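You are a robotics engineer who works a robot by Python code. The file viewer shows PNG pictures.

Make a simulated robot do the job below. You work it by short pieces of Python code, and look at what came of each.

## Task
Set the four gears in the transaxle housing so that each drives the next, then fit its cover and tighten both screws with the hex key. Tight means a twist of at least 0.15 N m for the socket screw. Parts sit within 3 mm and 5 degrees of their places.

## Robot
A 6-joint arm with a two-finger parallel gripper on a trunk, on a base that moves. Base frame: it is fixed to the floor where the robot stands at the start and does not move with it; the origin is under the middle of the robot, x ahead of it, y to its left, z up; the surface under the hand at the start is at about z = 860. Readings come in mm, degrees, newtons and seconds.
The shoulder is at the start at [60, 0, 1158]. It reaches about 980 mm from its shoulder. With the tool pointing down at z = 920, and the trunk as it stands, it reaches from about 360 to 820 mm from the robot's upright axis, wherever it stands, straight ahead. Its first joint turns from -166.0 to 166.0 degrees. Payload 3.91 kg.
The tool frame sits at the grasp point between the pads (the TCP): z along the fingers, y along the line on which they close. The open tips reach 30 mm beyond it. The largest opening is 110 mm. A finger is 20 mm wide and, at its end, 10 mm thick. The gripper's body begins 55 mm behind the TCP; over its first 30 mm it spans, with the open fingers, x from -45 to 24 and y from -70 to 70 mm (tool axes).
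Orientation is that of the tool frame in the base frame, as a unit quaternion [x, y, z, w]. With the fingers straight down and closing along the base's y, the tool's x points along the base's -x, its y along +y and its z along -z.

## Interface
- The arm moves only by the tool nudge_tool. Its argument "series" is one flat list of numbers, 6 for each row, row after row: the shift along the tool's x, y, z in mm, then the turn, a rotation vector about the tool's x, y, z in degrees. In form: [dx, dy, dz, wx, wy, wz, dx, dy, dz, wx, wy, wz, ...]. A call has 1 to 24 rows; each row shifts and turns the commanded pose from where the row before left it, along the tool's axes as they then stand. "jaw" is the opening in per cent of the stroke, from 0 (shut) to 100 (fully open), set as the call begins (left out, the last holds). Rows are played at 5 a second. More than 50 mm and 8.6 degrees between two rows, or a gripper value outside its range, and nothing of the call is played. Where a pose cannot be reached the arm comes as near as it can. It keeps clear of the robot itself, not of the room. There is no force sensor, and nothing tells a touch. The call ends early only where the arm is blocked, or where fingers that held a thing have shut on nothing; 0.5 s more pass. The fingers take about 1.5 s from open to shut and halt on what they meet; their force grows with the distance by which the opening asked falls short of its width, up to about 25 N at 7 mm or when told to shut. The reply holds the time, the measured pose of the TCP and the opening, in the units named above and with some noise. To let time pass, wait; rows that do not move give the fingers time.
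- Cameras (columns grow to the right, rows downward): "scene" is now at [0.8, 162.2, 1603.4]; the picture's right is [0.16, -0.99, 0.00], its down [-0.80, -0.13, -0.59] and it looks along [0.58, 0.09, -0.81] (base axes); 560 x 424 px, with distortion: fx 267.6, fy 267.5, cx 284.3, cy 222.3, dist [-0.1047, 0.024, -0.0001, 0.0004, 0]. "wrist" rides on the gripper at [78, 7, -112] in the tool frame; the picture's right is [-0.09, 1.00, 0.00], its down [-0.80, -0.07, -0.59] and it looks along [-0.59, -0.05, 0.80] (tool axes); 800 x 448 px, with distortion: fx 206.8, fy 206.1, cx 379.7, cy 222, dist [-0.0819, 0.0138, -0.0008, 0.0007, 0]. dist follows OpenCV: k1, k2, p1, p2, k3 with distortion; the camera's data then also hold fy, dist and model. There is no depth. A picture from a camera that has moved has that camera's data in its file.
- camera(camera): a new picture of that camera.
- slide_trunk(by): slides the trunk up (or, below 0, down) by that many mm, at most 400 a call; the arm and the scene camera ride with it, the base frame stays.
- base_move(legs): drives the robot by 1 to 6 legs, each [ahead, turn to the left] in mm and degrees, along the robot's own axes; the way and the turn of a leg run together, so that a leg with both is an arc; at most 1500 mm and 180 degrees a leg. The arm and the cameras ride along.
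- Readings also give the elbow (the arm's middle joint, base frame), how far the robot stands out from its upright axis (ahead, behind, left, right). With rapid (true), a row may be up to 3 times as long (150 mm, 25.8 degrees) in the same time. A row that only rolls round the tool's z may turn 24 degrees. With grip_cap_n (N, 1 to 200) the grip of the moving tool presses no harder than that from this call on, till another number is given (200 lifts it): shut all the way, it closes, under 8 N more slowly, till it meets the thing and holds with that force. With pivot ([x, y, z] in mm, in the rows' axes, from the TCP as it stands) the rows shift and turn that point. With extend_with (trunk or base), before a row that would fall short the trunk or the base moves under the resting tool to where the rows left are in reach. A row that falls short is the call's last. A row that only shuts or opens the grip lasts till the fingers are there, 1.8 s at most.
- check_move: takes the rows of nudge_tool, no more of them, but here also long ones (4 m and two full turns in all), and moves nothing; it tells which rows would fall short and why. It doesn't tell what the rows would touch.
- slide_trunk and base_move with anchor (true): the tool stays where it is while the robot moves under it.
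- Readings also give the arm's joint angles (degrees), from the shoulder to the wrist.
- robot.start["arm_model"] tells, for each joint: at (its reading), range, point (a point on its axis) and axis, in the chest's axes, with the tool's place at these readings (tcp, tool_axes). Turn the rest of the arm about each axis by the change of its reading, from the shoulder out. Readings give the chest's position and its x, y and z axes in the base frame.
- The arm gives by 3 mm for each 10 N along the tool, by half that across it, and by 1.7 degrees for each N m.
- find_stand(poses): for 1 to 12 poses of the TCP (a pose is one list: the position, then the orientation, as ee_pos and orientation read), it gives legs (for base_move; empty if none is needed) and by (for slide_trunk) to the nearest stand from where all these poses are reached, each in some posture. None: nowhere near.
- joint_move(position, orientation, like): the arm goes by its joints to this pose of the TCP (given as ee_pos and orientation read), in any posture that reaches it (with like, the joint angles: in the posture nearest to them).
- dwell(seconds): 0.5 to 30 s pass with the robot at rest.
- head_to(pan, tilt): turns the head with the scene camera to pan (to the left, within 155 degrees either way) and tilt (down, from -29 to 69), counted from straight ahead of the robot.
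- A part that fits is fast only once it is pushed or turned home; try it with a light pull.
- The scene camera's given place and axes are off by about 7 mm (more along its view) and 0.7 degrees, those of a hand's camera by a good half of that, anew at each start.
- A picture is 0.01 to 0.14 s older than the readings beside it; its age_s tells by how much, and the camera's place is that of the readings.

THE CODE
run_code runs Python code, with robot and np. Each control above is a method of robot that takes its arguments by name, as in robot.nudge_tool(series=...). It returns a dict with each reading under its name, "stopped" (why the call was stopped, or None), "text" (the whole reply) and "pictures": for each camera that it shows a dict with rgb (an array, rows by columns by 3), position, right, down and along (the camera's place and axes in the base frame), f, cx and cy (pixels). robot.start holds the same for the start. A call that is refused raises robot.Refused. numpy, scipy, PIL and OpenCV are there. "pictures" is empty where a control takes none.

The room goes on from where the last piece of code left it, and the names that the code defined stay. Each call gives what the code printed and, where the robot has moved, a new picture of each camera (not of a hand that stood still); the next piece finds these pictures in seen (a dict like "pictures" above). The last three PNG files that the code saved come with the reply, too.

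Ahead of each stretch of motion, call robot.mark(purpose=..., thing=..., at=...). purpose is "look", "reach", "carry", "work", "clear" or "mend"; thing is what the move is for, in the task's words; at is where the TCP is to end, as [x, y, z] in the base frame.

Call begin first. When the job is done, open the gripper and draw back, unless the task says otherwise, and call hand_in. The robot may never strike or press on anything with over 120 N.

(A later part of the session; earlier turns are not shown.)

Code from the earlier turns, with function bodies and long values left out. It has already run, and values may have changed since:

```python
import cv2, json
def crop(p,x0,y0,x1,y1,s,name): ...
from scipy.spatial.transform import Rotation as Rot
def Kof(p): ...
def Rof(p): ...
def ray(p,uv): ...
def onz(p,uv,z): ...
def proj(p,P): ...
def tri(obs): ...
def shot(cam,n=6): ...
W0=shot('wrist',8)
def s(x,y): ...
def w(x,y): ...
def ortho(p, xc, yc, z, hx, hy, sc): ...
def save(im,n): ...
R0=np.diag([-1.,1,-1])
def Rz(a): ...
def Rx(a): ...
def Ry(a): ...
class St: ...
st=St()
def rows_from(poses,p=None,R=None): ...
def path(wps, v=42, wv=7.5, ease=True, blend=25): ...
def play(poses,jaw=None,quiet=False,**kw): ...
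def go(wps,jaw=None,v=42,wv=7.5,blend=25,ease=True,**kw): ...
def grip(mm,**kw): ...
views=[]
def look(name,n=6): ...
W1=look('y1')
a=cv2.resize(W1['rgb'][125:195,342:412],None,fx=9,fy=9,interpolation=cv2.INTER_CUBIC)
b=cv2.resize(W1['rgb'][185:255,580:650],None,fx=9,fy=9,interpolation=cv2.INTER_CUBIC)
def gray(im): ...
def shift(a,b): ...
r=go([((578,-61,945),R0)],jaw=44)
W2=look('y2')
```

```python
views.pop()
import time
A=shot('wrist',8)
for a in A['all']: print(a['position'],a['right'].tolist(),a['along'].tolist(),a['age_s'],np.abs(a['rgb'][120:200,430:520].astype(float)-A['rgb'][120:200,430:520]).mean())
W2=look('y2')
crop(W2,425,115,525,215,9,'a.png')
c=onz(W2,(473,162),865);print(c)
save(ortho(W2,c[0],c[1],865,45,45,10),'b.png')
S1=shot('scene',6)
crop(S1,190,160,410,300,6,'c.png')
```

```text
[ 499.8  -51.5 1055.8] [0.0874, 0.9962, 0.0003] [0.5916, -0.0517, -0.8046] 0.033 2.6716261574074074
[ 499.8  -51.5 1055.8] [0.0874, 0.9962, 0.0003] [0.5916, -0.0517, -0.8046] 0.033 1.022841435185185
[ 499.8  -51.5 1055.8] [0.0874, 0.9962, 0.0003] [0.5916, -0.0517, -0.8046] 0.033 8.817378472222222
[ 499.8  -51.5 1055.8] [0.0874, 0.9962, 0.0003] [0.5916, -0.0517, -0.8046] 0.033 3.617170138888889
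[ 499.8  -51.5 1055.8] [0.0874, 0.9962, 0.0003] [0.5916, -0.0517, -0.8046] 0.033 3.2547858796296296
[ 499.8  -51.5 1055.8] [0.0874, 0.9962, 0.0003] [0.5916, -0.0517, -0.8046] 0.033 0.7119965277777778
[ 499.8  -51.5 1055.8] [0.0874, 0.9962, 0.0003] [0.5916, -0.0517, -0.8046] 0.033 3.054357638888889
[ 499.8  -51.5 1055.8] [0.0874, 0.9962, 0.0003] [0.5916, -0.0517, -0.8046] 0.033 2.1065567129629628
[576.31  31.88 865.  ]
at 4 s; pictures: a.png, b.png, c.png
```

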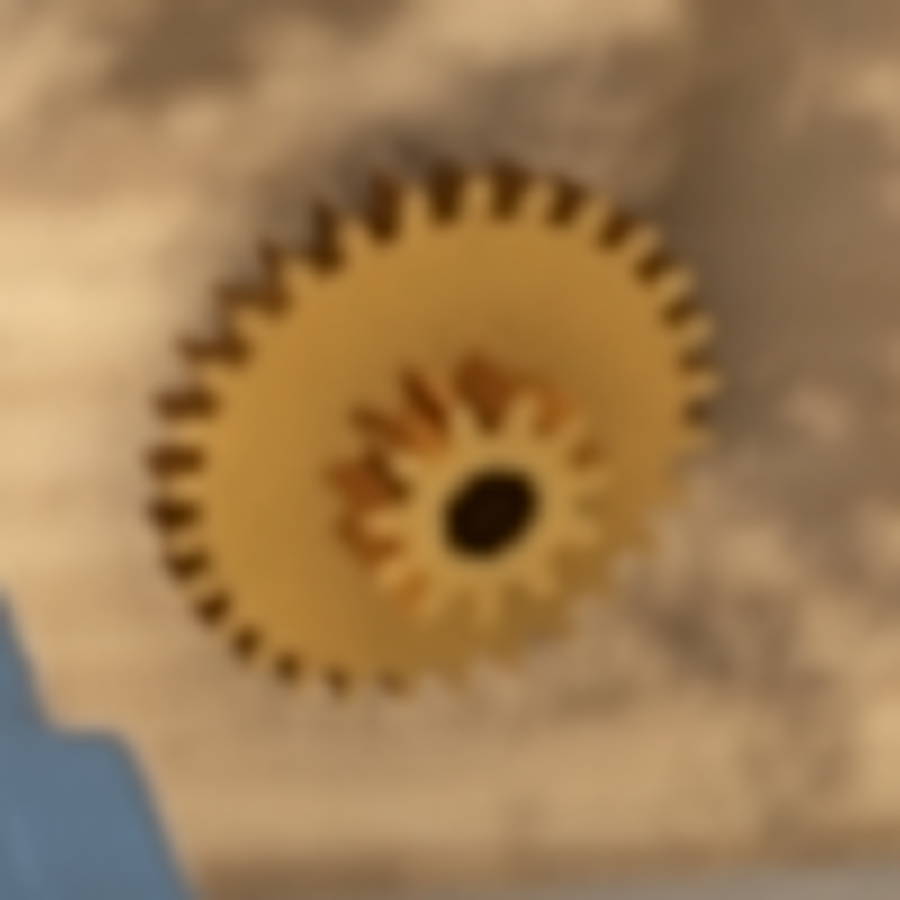

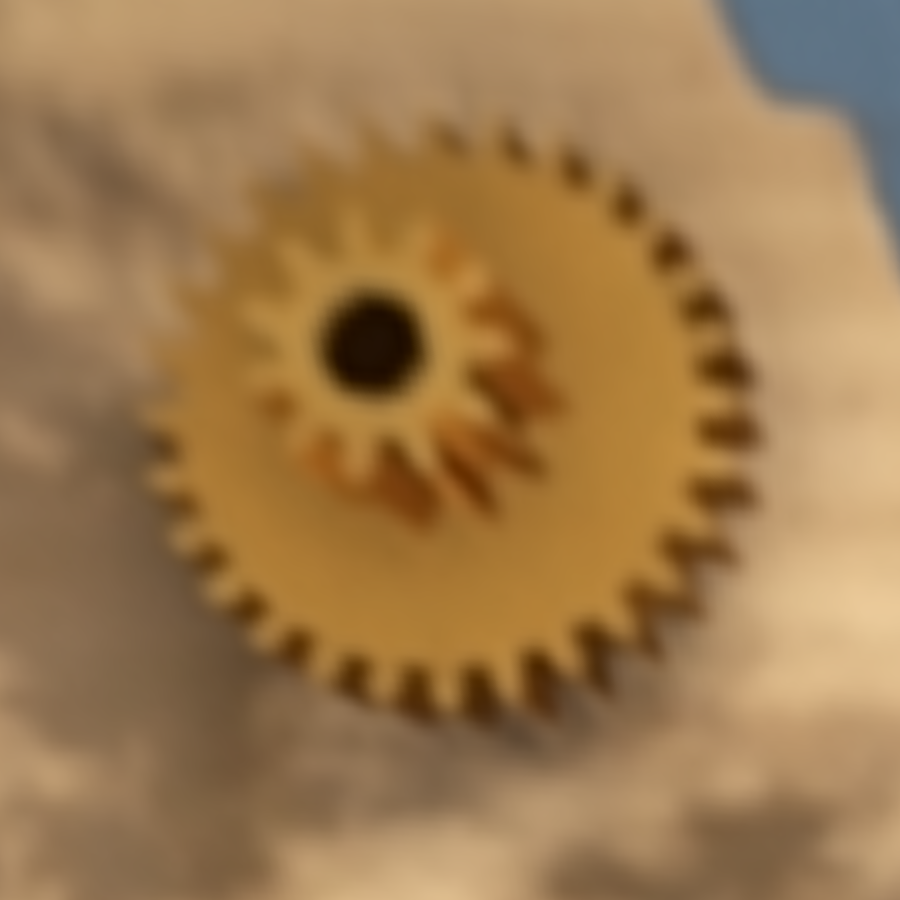

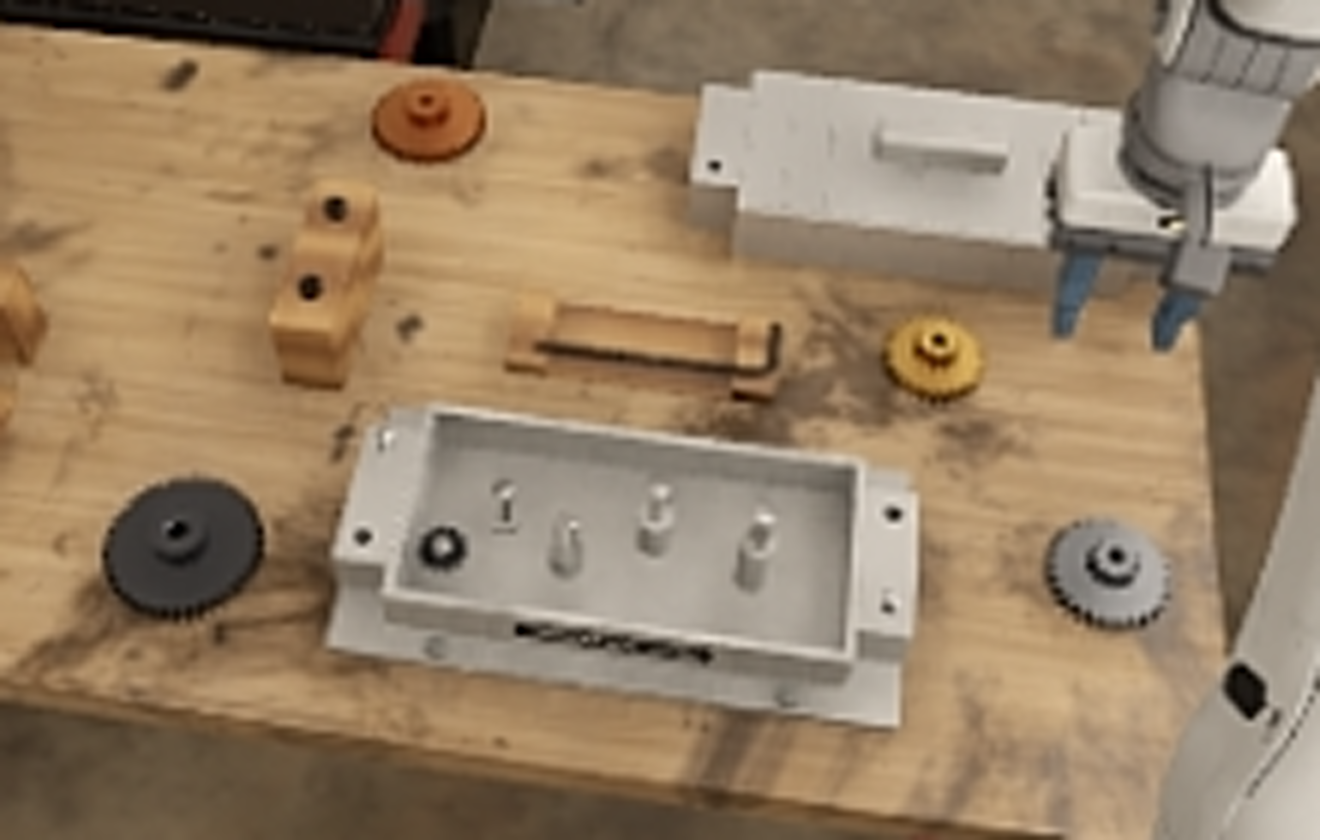

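```python
src=r'''
import numpy as np, cv2
from scipy.spatial.transform import Rotation as Rot
from scipy.optimize import least_squares
TC=np.array([78.,7,-112])
_ph=np.arctan2(7,78); _t=np.arctan2(0.594,0.8044)
_u=np.array([np.cos(_ph),np.sin(_ph),0])
RC=np.array([[-np.sin(_ph),np.cos(_ph),0],-np.cos(_t)*_u+[0,0,-np.sin(_t)],-np.sin(_t)*_u+[0,0,np.cos(_t)]])
def rv(v): return Rot.from_rotvec(np.array(v,float),degrees=True).as_matrix()
def prep(p):
    if 'T0' not in p:
        R=Rof(p).T@RC; p['T0']=(np.array(p['position'])-R@TC,R); p['d']=np.zeros(6); p['g']=np.log(np.asarray(p['rgb'],np.float32).mean(2)+8)
    setcam(p)
def campose(p,mount,d):
    t=p['T0'][0]+d[:3]; R=rv(d[3:])@p['T0'][1]
    return t+R@(TC+mount[:3]), (R@rv(mount[3:])@RC.T).T, t, R
def setcam(p):
    c,Rc,t,R=campose(p,cal.mount,p['d']); p['position']=c; p['right'],p['down'],p['along']=Rc; p['t']=t; p['R']=R
def toolcam(p):
    q=dict(p); q['position']=TC+cal.mount[:3]; q['right'],q['down'],q['along']=(rv(cal.mount[3:])@RC.T).T; return q
def hull(p,m,pts,grow=0):
    pts=np.array(pts,float); c=(pts-p['position'])@Rof(p).T
    ok=(c[:,2]>5)&(np.hypot(c[:,0],c[:,1])<3.2*c[:,2])
    if ok.sum()<3: return
    h=cv2.convexHull(np.round(proj(p,pts[ok])).astype(np.int32)); cv2.fillConvexPoly(m,h,0)
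def boxpts(x0,x1,y0,y1,z0,z1,n=7): return np.array(np.meshgrid(np.linspace(x0,x1,n),np.linspace(y0,y1,n),np.linspace(z0,z1,3))).reshape(3,-1).T
def mkmask(p):
    m=np.ones(p['g'].shape,np.uint8)
    for b in p['boxes'].values(): hull(p,m,boxpts(*b))
    cv2.fillPoly(m,[np.array([(165,448),(165,370),(215,285),(240,248),(525,230),(560,272),(620,360),(620,448)])],0)
    q=toolcam(p); o=p['open']/2
    for sg in (1,-1): hull(q,m,boxpts(-13,13,sg*(o-2),sg*(o+19),-55,33))
    for b in p.get('held',[]): hull(q,m,boxpts(*b))
    m[:2]=0;m[-2:]=0;m[:,:2]=0;m[:,-2:]=0
    p['mask']=cv2.erode(m,np.ones((5,5),np.uint8))
GX=np.arange(310,770,1.);GY=np.arange(-115,620,1.)
def tableimg(p):
    X,Y=np.meshgrid(GX,GY,indexing='ij'); P=np.c_[X.ravel(),Y.ravel(),np.full(X.size,cal.zt)]
    c=(P-p['position'])@Rof(p).T; ok=((c[:,2]>5)&(np.hypot(c[:,0],c[:,1])<2.6*c[:,2])).reshape(X.shape)
    uv=proj(p,P).reshape(X.shape+(2,)).astype(np.float32); uv[~ok]=-50
    g=cv2.remap(p['g'],uv[...,0],uv[...,1],cv2.INTER_CUBIC); m=cv2.remap(p['mask'],uv[...,0],uv[...,1],cv2.INTER_NEAREST)*ok
    a=np.gradient(uv,axis=0);b=np.gradient(uv,axis=1); E=(a*a).sum(2);F=(a*b).sum(2);G=(b*b).sum(2)
    res=np.sqrt(np.maximum((E+G)/2-np.sqrt((E-G)**2/4+F*F),1e-9))
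    m=(m*(res>0.25)).astype(np.float32)
    def nb(s): return cv2.GaussianBlur(g*m,(0,0),s)/(cv2.GaussianBlur(m,(0,0),s)+1e-6)
    return (nb(1.3)-nb(5))*m,cv2.erode(m,np.ones((7,7),np.uint8)),res
def ndir(p,P):
    c=(np.atleast_2d(P)-p['position'])@Rof(p).T; return c/c[:,2:]
def match(pa,pb,ta,tb,h=11,s=6):
    A,ma,ra=ta;B,mb,rb=tb; out=[]
    ok=cv2.erode(ma*mb,np.ones((2*h+3,2*h+3),np.uint8),borderValue=0)
    for i in range(h+s,len(GX)-h-s,13):
        for j in range(h+s,len(GY)-h-s,13):
            if not ok[i,j]: continue
            a=A[i-h:i+h+1,j-h:j+h+1]
            if a.std()<0.006: continue
            R=cv2.matchTemplate(B[i-h-s:i+h+s+1,j-h-s:j+h+s+1],a,cv2.TM_CCOEFF_NORMED); _,mx,_,l=cv2.minMaxLoc(R); u,v=l[1],l[0]
            if mx<0.88 or min(u,v)<1 or max(u,v)>2*s-1: continue
            g=np.array([R[u+1,v]-R[u-1,v],R[u,v+1]-R[u,v-1]])/2; xy=(R[u+1,v+1]+R[u-1,v-1]-R[u+1,v-1]-R[u-1,v+1])/4
            H=-np.array([[R[u+1,v]+R[u-1,v]-2*mx,xy],[xy,R[u,v+1]+R[u,v-1]-2*mx]],float)
            if np.linalg.eigvalsh(H)[0]<0.004: continue
            d=np.linalg.solve(H,g)
            if np.abs(d).max()>1.5: continue
            d=d+[u-s,v-s]
            C=np.linalg.inv(H)*(1.004-mx)/8+np.eye(2)*(0.06/min(ra[i,j],rb[i,j]))**2
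            Wm=np.linalg.cholesky(np.linalg.inv(C)).T
            out.append(np.r_[ndir(pa,[GX[i],GY[j],cal.zt])[0],ndir(pb,[GX[i]+d[0],GY[j]+d[1],cal.zt])[0],Wm.ravel()])
    return np.array(out)
def pairres(ca,cb,M,zt):
    da=M[:,:3]@ca[1]; db=M[:,3:6]@cb[1]
    e=(ca[0]+da*((zt-ca[0][2])/da[:,2:])-cb[0]-db*((zt-cb[0][2])/db[:,2:]))[:,:2]
    r=np.einsum('nij,nj->ni',M[:,6:].reshape(-1,2,2),e); n2=(r*r).sum(1,keepdims=True)+1e-12
    return r*np.sqrt(4*np.log1p(n2/4)/n2)*0.5,e
def addpairs(k,maxn=8):
    p=views[k]; prep(p); mkmask(p); p['tab']=tableimg(p); c=[]
    for i in range(k):
        if 'tab' in views[i]: c.append(((views[i]['tab'][1]*p['tab'][1]*np.minimum(views[i]['tab'][2],p['tab'][2])).sum(),i))
    for _,i in sorted(c,reverse=True)[:maxn]:
        M=match(views[i],p,views[i]['tab'],p['tab'])
        if len(M)>=5: cal.pairs[(i,k)]=M
def ba(only=None,verbose=True):
    idx=[i for i in range(len(views)) if 'tab' in views[i]] if only is None else only
    prs={k:M for k,M in cal.pairs.items() if k[0] in idx or k[1] in idx}; full=only is None
    used=sorted(set(idx)|{i for k in prs for i in k})
    def unpack(x):
        D={i:views[i]['d'] for i in used}
        for n,i in enumerate(idx): D[i]=x[6*n:6*n+6]
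        return D,(x[-7:-1] if full else cal.mount),(x[-1] if full else cal.zt)
    def f(x):
        D,m,zt=unpack(x); C={i:campose(views[i],m,D[i]) for i in used}
        r=[pairres(C[a],C[b],M,zt)[0].ravel() for (a,b),M in prs.items()]+[D[i]/cal.sig for i in idx]
        if full: r+=[(m-cal.m0)/cal.msig]
        return np.concatenate(r)
    x0=np.concatenate([views[i]['d'] for i in idx]+([cal.mount,[cal.zt]] if full else []))
    x=x0.copy()
    for it in range(8):
        r0=f(x); J=np.array([(f(x+1e-4*e)-r0)/1e-4 for e in np.eye(len(x))]).T; Hh=J.T@J; dx=-np.linalg.solve(Hh,J.T@r0)
        for al in (1,.5,.2,.05):
            if (f(x+al*dx)**2).sum()<(r0**2).sum(): x=x+al*dx; break
        if np.abs(dx).max()<0.01: break
    D,m,zt=unpack(x); cal.mount=m; cal.zt=zt; sd=np.sqrt(np.diag(np.linalg.inv(Hh)))
    for i in idx: views[i]['d']=D[i]
    for p in views:
        if 'T0' in p: setcam(p)
    if verbose:
        if full: print('mount',m,'zt',round(zt,2),'sd',sd[-7:],'rms',np.sqrt((f(x)**2).mean()).round(2))
        for n,i in enumerate(idx):
            p=views[i]; print(i,p['name'],'n',sum(len(M) for k,M in prs.items() if i in k),'d',p['d'],'true-cmd',p['t']-p['cmd'][0],Rot.from_matrix(p['R']@p['cmd'][1].T).as_rotvec(degrees=True),'' if full else sd[6*n:6*n+3])
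'''
open('lib1.py','w').write(src); exec(src)
cal=St(); cal.mount=np.zeros(6); cal.zt=857.5; cal.pairs={}; cal.sig=np.array([.7,.7,.7,.08,.08,.08]); cal.m0=np.zeros(6); cal.msig=np.array([3,3,3,.4,.4,.4])
def gbox(x,y,r): return (x-r-6,x+r+6,y-r-6,y+r+6,857,880)
boxes={'housing':(335,515,45,350,857,895),'pins':(400,450,110,280,857,925),'grey':gbox(456,-66,34),'yellow':gbox(579,-61,30),'orange':gbox(725,365,42),'black':gbox(393,430,48),
'key':(528,592,120,285,857,885),'block':(505,635,365,415,857,922),'cover':(632,790,-115,200,857,930),'left':(380,780,520,800,857,960)}
for p in views: p['boxes']=dict(boxes)
boxes['yellow']=gbox(577,32,30); W2['boxes']=dict(boxes)
for k in range(3): addpairs(k)
ba()
cal.pairs={}
for k in range(3): addpairs(k)
ba()
save(np.vstack([(p['tab'][0]*1500+128)[::-1,::-1]*(0.5+0.5*p['tab'][1][::-1,::-1]) for p in views]),'a.png')
```

```text
mount [ 0.01  0.    0.   -0.3   0.06 -0.2 ] zt 857.78 sd [3.   3.   3.   0.23 0.18 0.3  3.32] rms 0.25
0 start n 41 d [-0.    0.18  0.04  0.01 -0.    0.  ] true-cmd [0.34 1.65 0.27] [ 0.11  0.09 -0.01] 
1 y1 n 57 d [-0.04  0.32 -0.2   0.01  0.    0.02] true-cmd [ 0.07  1.91 -0.09] [-0.04  0.    0.09] 
2 y2 n 32 d [ 0.05 -0.5   0.15 -0.01  0.01 -0.02] true-cmd [-0.17  2.19 -1.07] [0.01 0.02 0.1 ] 
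mount [ 0.01  0.    0.   -0.29  0.08 -0.23] zt 857.54 sd [3.   3.   3.   0.23 0.18 0.3  3.3 ] rms 0.27
0 start n 42 d [-0.01  0.2   0.05  0.01 -0.    0.01] true-cmd [0.34 1.66 0.27] [ 0.11  0.09 -0.01] 
1 y1 n 53 d [-0.04  0.32 -0.22  0.01  0.    0.02] true-cmd [ 0.07  1.92 -0.11] [-0.04  0.    0.09] 
2 y2 n 27 d [ 0.04 -0.52  0.17 -0.02  0.01 -0.02] true-cmd [-0.17  2.17 -1.05] [0.   0.02 0.1 ]
at 4 s; pictures: a.png
```

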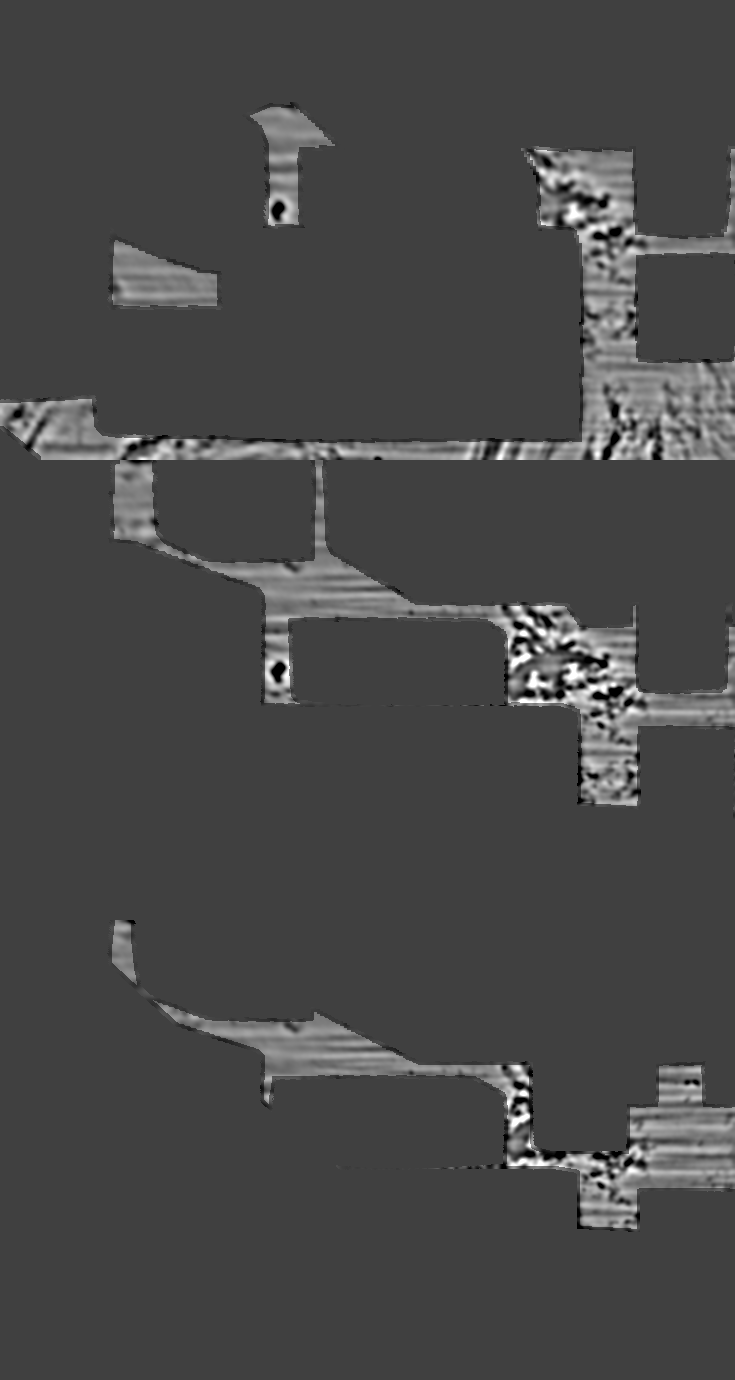

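```python
def zoom(p,u,v,h,sc,lines=[],pts=[],hw=None):
    hw=hw or h
    u0=int(round(u))-hw; v0=int(round(v))-h
    M=np.array([[sc,0,(0.5-u0)*sc-.5],[0,sc,(0.5-v0)*sc-.5]])
    im=np.clip(cv2.warpAffine(np.asarray(p['rgb'],np.float32),M,(int(2*hw*sc),int(2*h*sc)),flags=cv2.INTER_CUBIC),0,255).astype(np.uint8)
    for L in lines:
        q=proj(p,L)*sc+M[:,2]; cv2.polylines(im,[np.round(q*16).astype(np.int32)],False,(255,0,0),1,cv2.LINE_AA,4)
    for P in pts:
        q=proj(p,P)[0]*sc+M[:,2]; cv2.circle(im,tuple(np.round(q*16).astype(int).tolist()),40,(0,255,0),-1,cv2.LINE_AA,4)
    return im
def planeimg(p,o,ex,ey,wx,wy,sc):
    # image right = ex, image down = ey, centre = o
    a=(np.arange(int(2*wx*sc))+.5)/sc-wx; b=(np.arange(int(2*wy*sc))+.5)/sc-wy; A,B=np.meshgrid(a,b)
    uv=proj(p,np.array(o)+A.reshape(-1,1)*np.array(ex)+B.reshape(-1,1)*np.array(ey)).reshape(A.shape+(2,)).astype(np.float32)
    return np.clip(cv2.remap(np.asarray(p['rgb'],np.float32),uv[...,0],uv[...,1],cv2.INTER_CUBIC),0,255).astype(np.uint8)
def fing(o):
    L=[]
    for sg in (1,-1):
        y=sg*o/2; L.append([(10,y,-40),(10,y,30),(-10,y,30),(-10,y,-40)]); L.append([(10,y,30),(10,y+sg*10,30),(10,y+sg*10,0)])
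    return L
ims=[]
for p in views[:3]:
    q=toolcam(p); row=[]
    for sg in (-1,1):
        u,v=proj(q,(0,sg*(p['open']/2+5),12))[0]; row.append(zoom(q,u,v,36,7,fing(p['open'])))
    ims.append(np.vstack(row))
save(np.hstack(ims),'a.png')
```

```text
at 4 s; pictures: a.png
```

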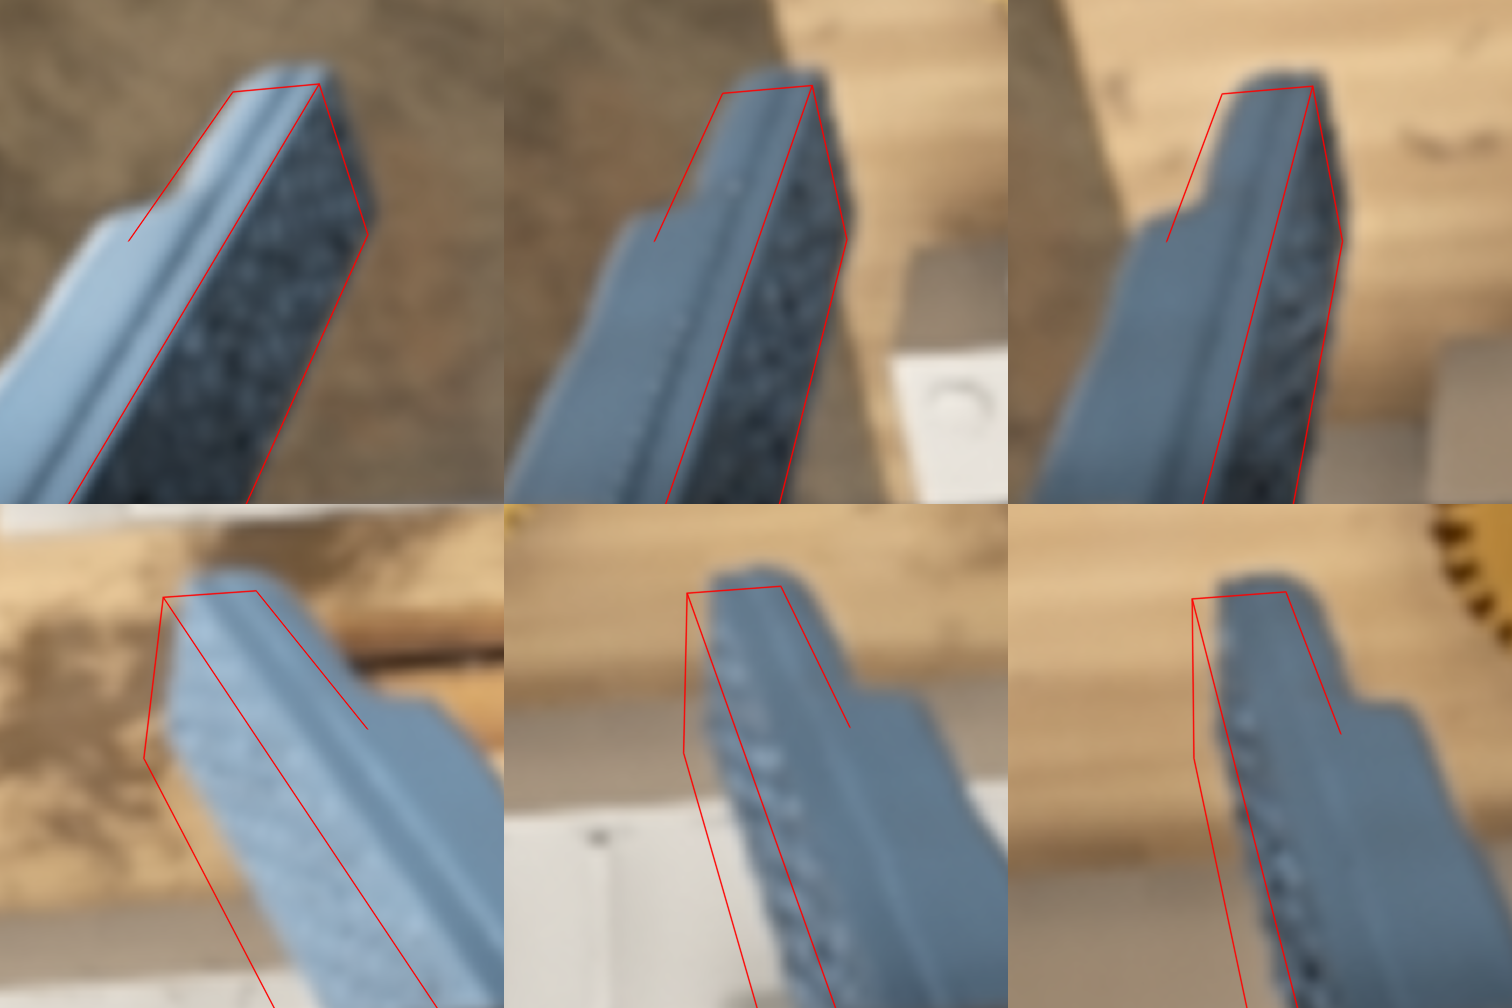

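```python
obs={(0,-1):[(328,62),(378,212),(246,500)],(0,1):[(187,66),(167,223),(325,501)],(1,-1):[(319,66),(352,215),(279,500)],(1,1):[(204,67),(201,216),(282,501)],(2,-1):[(315,68),(342,218),(292,500)],(2,1):[(209,75),(208,226),(269,501)]}
FO=[]
for (i,sg),o in obs.items():
    p=views[i]; q=toolcam(p); u,v=proj(q,(0,sg*(p['open']/2+5),12))[0]
    FO.append((p,sg,(np.array(o)+.5)/7-.5+[round(u)-36,round(v)-36]))
mrot=cal.mount[3:].copy()
def f(x):
    cal.mount=x[:6]; r=[]
    for p,sg,uv in FO:
        q=toolcam(p); y=sg*(p['open']/2+x[6]); a=proj(q,[(10+x[7],y,30),(-10-x[7],y,30),(-10-x[7],y,0),(-10-x[7],y,-30)])
        d=a[3]-a[2]; d/=np.linalg.norm(d); e=uv[2]-a[2]
        r+=list((a[0]-uv[0])/.4)+list((a[1]-uv[1])/[.4,1])+[(e[0]*d[1]-e[1]*d[0])/.4]
    return np.r_[r,x[:3]/3,(x[3:6]-mrot)/.2,x[6]/1,x[7]/.5]
sol=least_squares(f,np.r_[0,0,0,mrot,0,0]); print(sol.x,np.sqrt(np.diag(np.linalg.inv(sol.jac.T@sol.jac))),f(sol.x))
cal.mount=sol.x[:6].copy(); cal.m0=np.r_[cal.mount[:3],cal.mount[3:]*.5]; cal.msig=np.array([1,1,1.2,.35,.35,.35]); ba()
src=r'''
def circ(c,r,n=40,a0=0):
    a=np.radians(a0)+np.arange(n)*2*np.pi/n; return np.c_[c[0]+r*np.cos(a),c[1]+r*np.sin(a)]
def gearpoly(c,N,ph,ra=2.0,rf=2.5,wt=0.65,wp=1.35,wr=1.6):
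    rp=N; pr=[(rp-rf,wr),(rp,wp),(rp+ra,wt)]; t=np.array([(r,-w) for r,w in pr]+[(r,w) for r,w in pr[::-1]])
    out=[]
    for k in range(N):
        a=np.radians(ph)+2*np.pi*k/N; out.append(t@np.array([[np.cos(a),np.sin(a)],[-np.sin(a),np.cos(a)]]))
    return np.vstack(out)+np.array(c[:2])
def flat(poly,z): return np.c_[poly,np.full(len(poly),z)]
def prism(poly,z0,z1,side,top): return [('side',flat(poly,z0),flat(poly,z1),side),('face',flat(poly,z1),None,top)]
def xform(items,R,t): return [(k,a@R.T+t,None if b is None else b@R.T+t,c) for k,a,b,c in items]
def render(p,items,box,nc,sig,ss=8):
    u0,v0,u1,v1=box; L=np.zeros(((v1-v0)*ss,(u1-u0)*ss),np.uint8)
    def px(P): return np.round(((proj(p,P)-[u0-.5,v0-.5])*ss-.5)*16).astype(np.int32)
    for k,a,b,c in items:
        A=px(a)
        if k=='face': cv2.fillPoly(L,[A],int(c),cv2.LINE_8,4)
        elif k=='hull': cv2.fillConvexPoly(L,cv2.convexHull(A),int(c),cv2.LINE_8,4)
        else:
            B=px(b); Q=np.stack([A,np.roll(A,-1,0),np.roll(B,-1,0),B],1)
            for q in Q: cv2.fillConvexPoly(L,q,int(c),cv2.LINE_8,4)
    return np.array([cv2.GaussianBlur(cv2.resize((L==c).astype(np.float32),(u1-u0,v1-v0),interpolation=cv2.INTER_AREA),(0,0),sig) for c in range(nc)])
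def shade(Cv,I,Wt,sm):
    # smooth colour field per class by weighted local regression
    nc=len(Cv); G=lambda a: cv2.GaussianBlur(a.astype(np.float32),(0,0),sm)
    A=np.zeros(I.shape[:2]+(nc,nc)); b=np.zeros(I.shape[:2]+(nc,3))
    for i in range(nc):
        b[:,:,i]=G((Cv[i]*Wt)[...,None]*I)
        for j in range(i+1): A[:,:,i,j]=A[:,:,j,i]=G(Cv[i]*Cv[j]*Wt)
    g=np.linalg.solve(A.sum((0,1))+1e-3*np.eye(nc),b.sum((0,1))+1e-3*I.mean((0,1))); g=np.clip(g,0,255); lam=2e-3
    col=np.clip(np.linalg.solve(A+lam*np.eye(nc),b+lam*g),0,270)
    return col
def fit(ps,model,x0,free,nc,sig=1.0,sm=6,iters=12,skip=(),pad=5,step={},show=None,sc=6,prior={},verbose=True):
    x=dict(x0); info=[]
    for p in ps:
        it=[i for i in model(x,p) if i[3] not in skip]; uv=proj(p,np.vstack([i[1] for i in it]))
        box=[max(0,int(uv[:,0].min())-pad),max(0,int(uv[:,1].min())-pad),min(p['rgb'].shape[1],int(uv[:,0].max())+pad+1),min(p['rgb'].shape[0],int(uv[:,1].max())+pad+1)]
        info.append((p,box,np.asarray(p['rgb'],np.float32)[box[1]:box[3],box[0]:box[2]]))
    for k in range(iters+1):
        Js=[];rs=[];vis=[]
        for p,box,I in info:
            Cv=render(p,model(x,p),box,nc,sig); fg=sum(Cv[c] for c in range(1,nc) if c not in skip)
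            Wt=cv2.dilate((fg>.3).astype(np.uint8),cv2.getStructuringElement(cv2.MORPH_ELLIPSE,(9,9))).astype(np.float32)
            for c in skip: Wt*=(Cv[c]<0.03)
            def syn(C): return np.einsum('chw,hwck->hwk',C,shade(C,I,Wt,sm))
            S=syn(Cv); r=(I-S); w=(Wt/np.sqrt(1+(r*r).mean(2)/150))[...,None]; rs.append((r*w).ravel()); vis.append(np.hstack([I,S*Wt[...,None],128+2*r*Wt[...,None]]))
            if k<iters:
                J=[]
                for n in free:
                    h=step.get(n,1.0 if n.startswith('ph') or n.startswith('a') else 0.3)
                    J.append(((syn(render(p,model({**x,n:x[n]+h},p),box,nc,sig))-syn(render(p,model({**x,n:x[n]-h},p),box,nc,sig)))*w).ravel()/(2*h))
                Js.append(np.array(J).T)
        r=np.concatenate(rs); rms=np.sqrt((r**2).sum()/max(1,(r!=0).sum()))
        if k>=iters: break
        J=np.vstack(Js); s2=rms**2*25; H=J.T@J/s2; g=J.T@r/s2
        for i,n in enumerate(free):
            if n in prior: H[i,i]+=1/prior[n]**2; g[i]+=(x0[n]-x[n])/prior[n]**2
        H+=1e-3*np.eye(len(free)); dx=np.linalg.solve(H,g); hs=np.array([step.get(n,1.0 if n.startswith('ph') or n.startswith('a') else 0.3) for n in free])
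        dx=dx*1.3/max(1,np.abs(dx*1.3/hs).max()/4); sd=np.sqrt(np.diag(np.linalg.inv(H)))
        for n,d in zip(free,dx): x[n]+=d
        if np.abs(dx/hs).max()<0.08: break
    x['rms']=rms
    if verbose and iters: print({n:'%.2f+-%.2f'%(x[n],s) for n,s in zip(free,sd)},'rms %.2f'%rms,'it',k)
    if show:
        wd=max(v.shape[1] for v in vis); im=np.vstack([np.pad(v,((0,0),(0,wd-v.shape[1]),(0,0))) for v in vis]); s_=min(sc,1500/wd,1400/im.shape[0])
        save(cv2.resize(im.astype(np.float32),None,fx=s_,fy=s_,interpolation=cv2.INTER_CUBIC),show)
    return x
def scan(ps,model,x,n,vals,nc,**kw):
    c=[fit(ps,model,{**x,n:v},[],nc,iters=0,**kw)['rms'] for v in vals]; x=dict(x); x[n]=float(vals[int(np.argmin(c))]); return x
def fingers(p,c):
    out=[]
    for sg in (1,-1):
        o=p['open']/2
        for b in [(-10.5,10.5,sg*o,sg*(o+10.5),0,30.3),(-10.5,10.5,sg*o,sg*(o+18),-50,2)]:
            out.append(('hull',boxpts(*b,n=2)@p['R'].T+p['t'],None,c))
    out.append(('hull',boxpts(-45,24,-70,70,-60,-52,n=4)@p['R'].T+p['t'],None,c))
    return out
def gear_model(x,p):
    c=(0,0); it=prism(gearpoly(c,x['N'],x['ph'],x['ra'],x['rf']),-x['tw'],0,1,2)
    it+=prism(gearpoly(c,x['n'],x['ph2'],x['ra'],x['rf']) if x['n'] else circ(c,x['rh']),0,x['hp'],3,4)+[('face',flat(circ(c,x['rb']),x['hp']),None,5)]
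    return xform(it,rv([x.get('ax',0),x.get('ay',0),0]),np.array([x['x'],x['y'],x['z']]))+fingers(p,6)
'''
open('lib2.py','w').write(src); exec(src)
c=onz(W2,(473,162.5),cal.zt+6); print(c)
g=dict(x=c[0],y=c[1],z=c[2],N=28,n=12,ph=0,ph2=0,tw=6,hp=18,rb=4.7,ra=2,rf=2.5)
t0=time.time()
g=fit([W2],gear_model,g,['x','y','hp'],7,skip=(6,),iters=4)
g=scan([W2],gear_model,g,'ph',np.arange(0,12.8,1.5),7,skip=(6,)); g=scan([W2],gear_model,g,'ph2',np.arange(0,30,3),7,skip=(6,))
g=fit([W2],gear_model,g,['x','y','hp','ph','ph2','tw','rb','ra','rf'],7,skip=(6,),show='a.png'); print(time.time()-t0)
for sg in (.7,.85,1,1.2): print(sg,fit([W2],gear_model,g,[],7,skip=(6,),iters=0,sig=sg)['rms'])
```

```text
[-2.24 -1.37 -0.33 -0.16 -0.02 -0.    0.42 -0.34] [0.54 0.41 0.75 0.12 0.18 0.13 0.18 0.14] [ 0.25  0.89 -0.72  0.    0.8  -0.18  1.32 -0.07  0.7   1.55 -0.1  -0.32  0.12  0.15 -0.2   0.3  -0.28 -0.12  1.03 -2.27  0.2  -0.89  0.86 -0.08
  0.01 -1.28 -1.   -0.58  0.37 -0.72 -0.75 -0.46 -0.11  0.64 -0.46  1.12  0.42 -0.69]
mount [-2.24 -1.37 -0.33 -0.31  0.07 -0.19] zt 857.9 sd [1.   1.   1.2  0.22 0.17 0.27 1.83] rms 0.27
0 start n 42 d [-0.01  0.22  0.04  0.02 -0.    0.01] true-cmd [0.34 1.69 0.26] [ 0.11  0.09 -0.  ] 
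1 y1 n 53 d [-0.04  0.3  -0.21  0.01 -0.    0.02] true-cmd [ 0.07  1.89 -0.1 ] [-0.04 -0.    0.09] 
2 y2 n 27 d [ 0.05 -0.52  0.17 -0.02  0.01 -0.02] true-cmd [-0.16  2.17 -1.05] [-0.    0.02  0.09] 
[579.39  32.19 863.9 ]
{'x': '581.52+-0.08', 'y': '31.83+-0.08', 'hp': '17.26+-0.21'} rms 6.33 it 4
{'x': '583.02+-0.05', 'y': '33.14+-0.05', 'hp': '14.25+-0.14', 'ph': '1.70+-0.10', 'ph2': '-2.70+-0.46', 'tw': '10.20+-0.27', 'rb': '4.81+-0.06', 'ra': '1.98+-0.07', 'rf': '1.92+-0.08'} rms 4.88 it 12
2.743009567260742
0.7 4.9729709042919445
0.85 4.862606422607401
1 4.885475439589362
1.2 5.045865575687864
at 4 s; pictures: a.png
```

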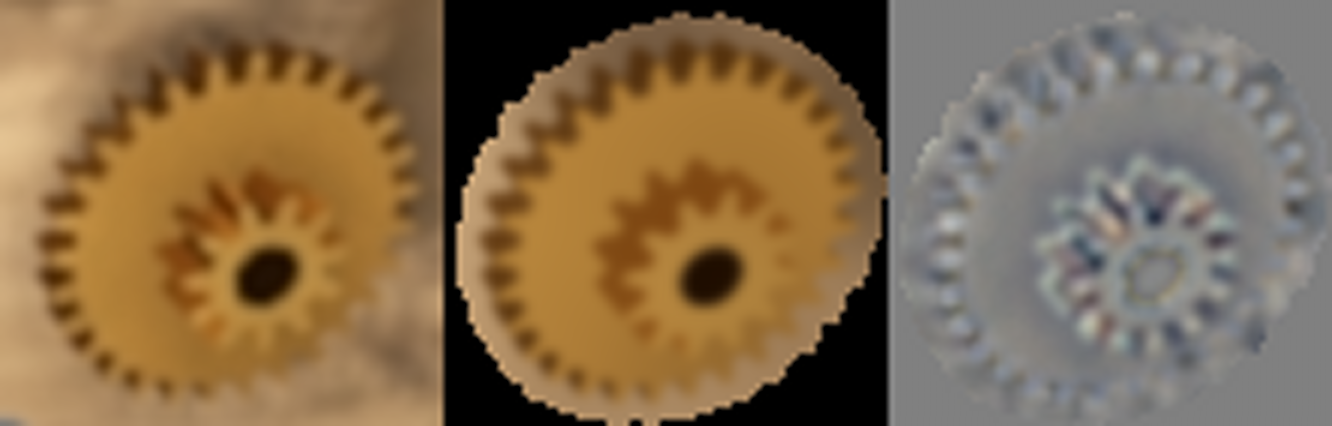

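```python
c=onz(W1,(361,41.5),cal.zt+7); print(c)
gg=dict(x=c[0],y=c[1],z=c[2],N=32,n=12,ph=0,ph2=0,tw=7,hp=16,rb=4.8,ra=2,rf=2.5)
kw=dict(skip=(6,),sig=.9)
V=[W0,W1,W2]
gg=scan([W1],gear_model,gg,'ph',np.arange(0,11.2,1.),7,**kw); gg=scan([W1],gear_model,gg,'ph2',np.arange(0,30,3),7,**kw)
gg=fit([W1],gear_model,gg,['x','y','ph','ph2'],7,**kw)
gg=fit(V,gear_model,gg,['x','y','z','hp','ph','ph2'],7,**kw)
gg=fit(V,gear_model,gg,['x','y','z','hp','ph','ph2','tw','rb','ra','rf'],7,show='a.png',**kw)
best=[]
for ph in np.arange(0,12.8,3.2):
    g1=dict(gg,x=578,y=31,N=28,ph=ph)
    g1=fit([W2],gear_model,g1,['x','y','ph'],7,verbose=False,**kw);g1=scan([W2],gear_model,g1,'ph2',np.arange(0,30,3),7,**kw)
    best.append(fit([W2],gear_model,g1,['x','y','ph','ph2','hp'],7,**kw))
gy=min(best,key=lambda a:a['rms']); gy=fit([W2],gear_model,gy,['x','y','ph','ph2','hp','tw'],7,show='b.png',**kw)
```

```text
[450.8  -65.25 864.9 ]
{'x': '452.60+-0.02', 'y': '-65.40+-0.03', 'ph': '4.16+-0.07', 'ph2': '11.41+-0.18'} rms 4.88 it 6
{'x': '452.71+-0.02', 'y': '-65.33+-0.02', 'z': '867.14+-0.09', 'hp': '13.88+-0.11', 'ph': '4.14+-0.03', 'ph2': '11.50+-0.08'} rms 5.08 it 8
{'x': '452.80+-0.02', 'y': '-65.32+-0.01', 'z': '868.36+-0.09', 'hp': '12.79+-0.11', 'ph': '4.11+-0.03', 'ph2': '11.44+-0.08', 'tw': '17.33+-0.40', 'rb': '4.73+-0.03', 'ra': '1.58+-0.02', 'rf': '2.43+-0.02'} rms 4.80 it 12
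{'x': '581.30+-0.05', 'y': '31.36+-0.05', 'ph': '1.84+-0.12', 'ph2': '27.40+-0.46', 'hp': '13.57+-0.13'} rms 5.41 it 3
{'x': '581.30+-0.05', 'y': '31.36+-0.05', 'ph': '1.83+-0.12', 'ph2': '27.38+-0.46', 'hp': '13.57+-0.14'} rms 5.40 it 3
{'x': '581.30+-0.05', 'y': '31.36+-0.05', 'ph': '1.84+-0.12', 'ph2': '27.39+-0.46', 'hp': '13.57+-0.13'} rms 5.40 it 2
{'x': '581.30+-0.05', 'y': '31.36+-0.05', 'ph': '1.84+-0.12', 'ph2': '-2.64+-0.45', 'hp': '13.57+-0.13'} rms 5.40 it 11
{'x': '581.18+-0.04', 'y': '31.21+-0.04', 'ph': '1.74+-0.09', 'ph2': '-2.77+-0.41', 'hp': '13.84+-0.12', 'tw': '9.63+-0.23'} rms 4.82 it 12
at 4 s; pictures: a.png, b.png
```

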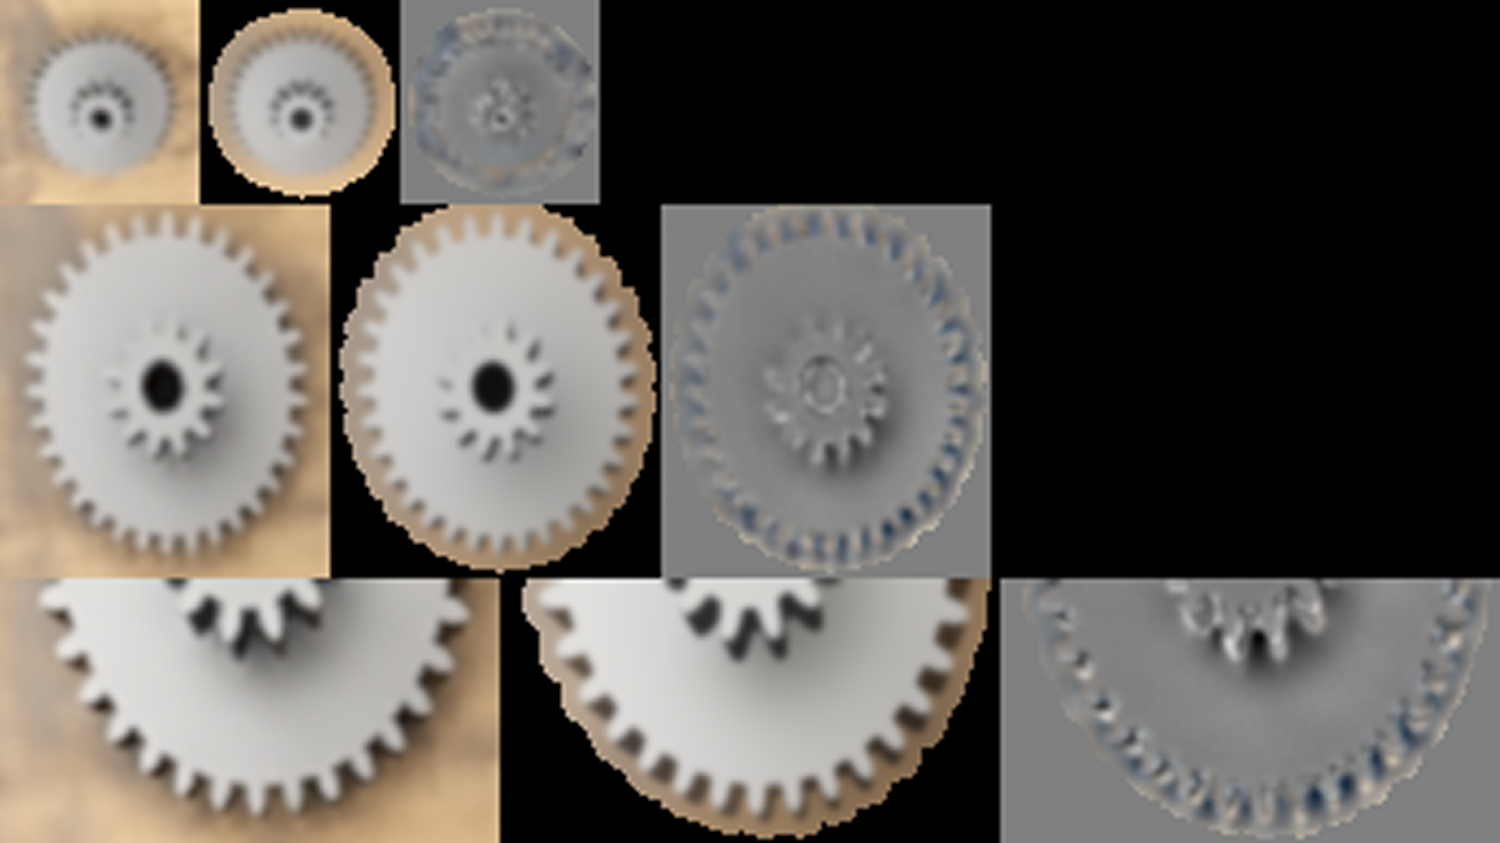

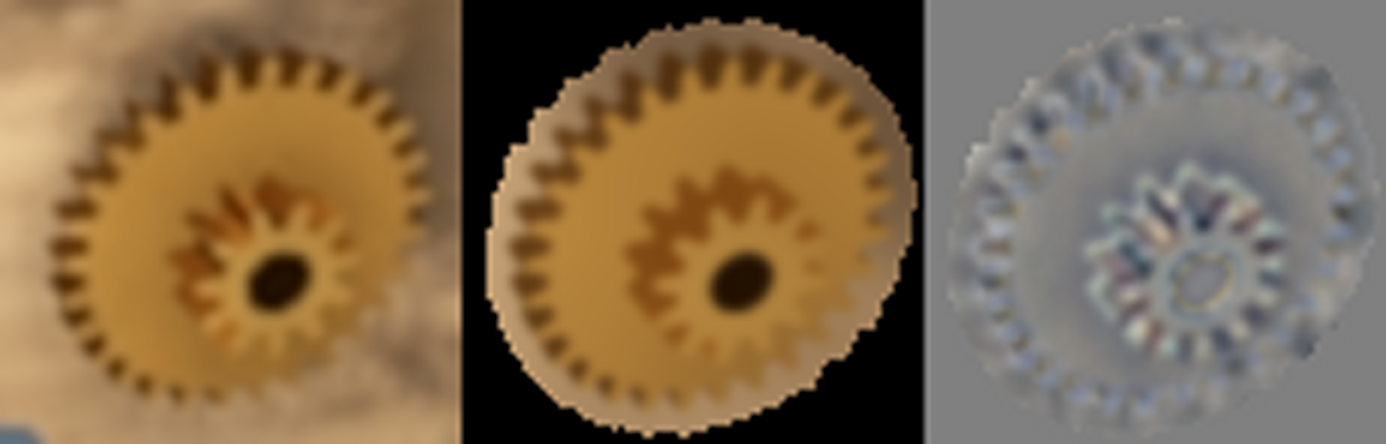

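```python
st.off=np.array([0.,2.0,-0.5])
def T(x,y,z): return np.array([x,y,z],float)-st.off
def look(name,n=6,held=[],verbose=True):
    robot.camera(camera='wrist'); time.sleep(0.4)
    p=shot('wrist',n); sp=np.ptp([a['position'] for a in p['all']],axis=0).max()
    if sp>0.15: print('spread',sp); p=shot('wrist',n)
    p['name']=name; p['cmd']=(st.p.copy(),st.R.copy()); p['meas']=(st.m.copy(),st.M.copy()); p['open']=st.r['opening']; del p['all'],p['replies']
    p['boxes']=dict(boxes); p['held']=held; views.append(p); k=len(views)-1; addpairs(k); ba([k],verbose); return p
robot.mark(purpose='reach',thing='yellow gear',at=[581,31,901])
Ry1=Rz(12.3)@R0
r=go([(T(581.2,31.2,943),Ry1),(T(581.2,31.2,922),Ry1)],blend=15)
W3=look('y3'); ba()
gy=fit([W2,W3],gear_model,gy,['x','y','z','ph','ph2','hp','tw'],7,show='a.png',**kw); print(W3['t'])
```

```text
t 5.0 cmd [581.2  29.2 922.5] err [-1.3  1.5 -0.1] rot err [ 0.09  0.24 -0.13] open 44.4 j [-3.2, 42.7, 0.0, 106.5, 0.3, 30.9, -9.2] stopped None
3 y3 n 58 d [-3.6   1.15 -0.25  0.13  0.03 -0.07] true-cmd [-3.99  2.25 -0.37] [ 0.22  0.13 -0.11] [0.1  0.12 0.18]
mount [-2.58 -0.67 -0.31 -0.37 -0.21  0.18] zt 857.78 sd [0.98 0.98 1.2  0.16 0.15 0.24 1.58] rms 0.37
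0 start n 49 d [-0.03  0.5  -0.27  0.03  0.02  0.03] true-cmd [ 0.32  1.96 -0.05] [0.12 0.11 0.01] 
1 y1 n 72 d [ 0.58 -0.15  0.04 -0.   -0.02  0.03] true-cmd [0.69 1.44 0.14] [-0.06 -0.02  0.09] 
2 y2 n 59 d [ 1.16 -0.96  0.38 -0.08 -0.01 -0.02] true-cmd [ 0.95  1.73 -0.84] [-0.06  0.01  0.09] 
3 y3 n 58 d [-1.71  0.62 -0.15  0.06  0.02 -0.05] true-cmd [-2.1   1.72 -0.28] [ 0.15  0.12 -0.08] 
{'x': '584.41+-0.08', 'y': '32.69+-0.05', 'z': '864.46+-0.18', 'ph': '0.78+-0.11', 'ph2': '-8.04+-0.41', 'hp': '14.70+-0.18', 'tw': '12.59+-0.35'} rms 6.18 it 12
[579.1   30.92 922.22]
at 5 s; pictures: scene, wrist, a.png
```

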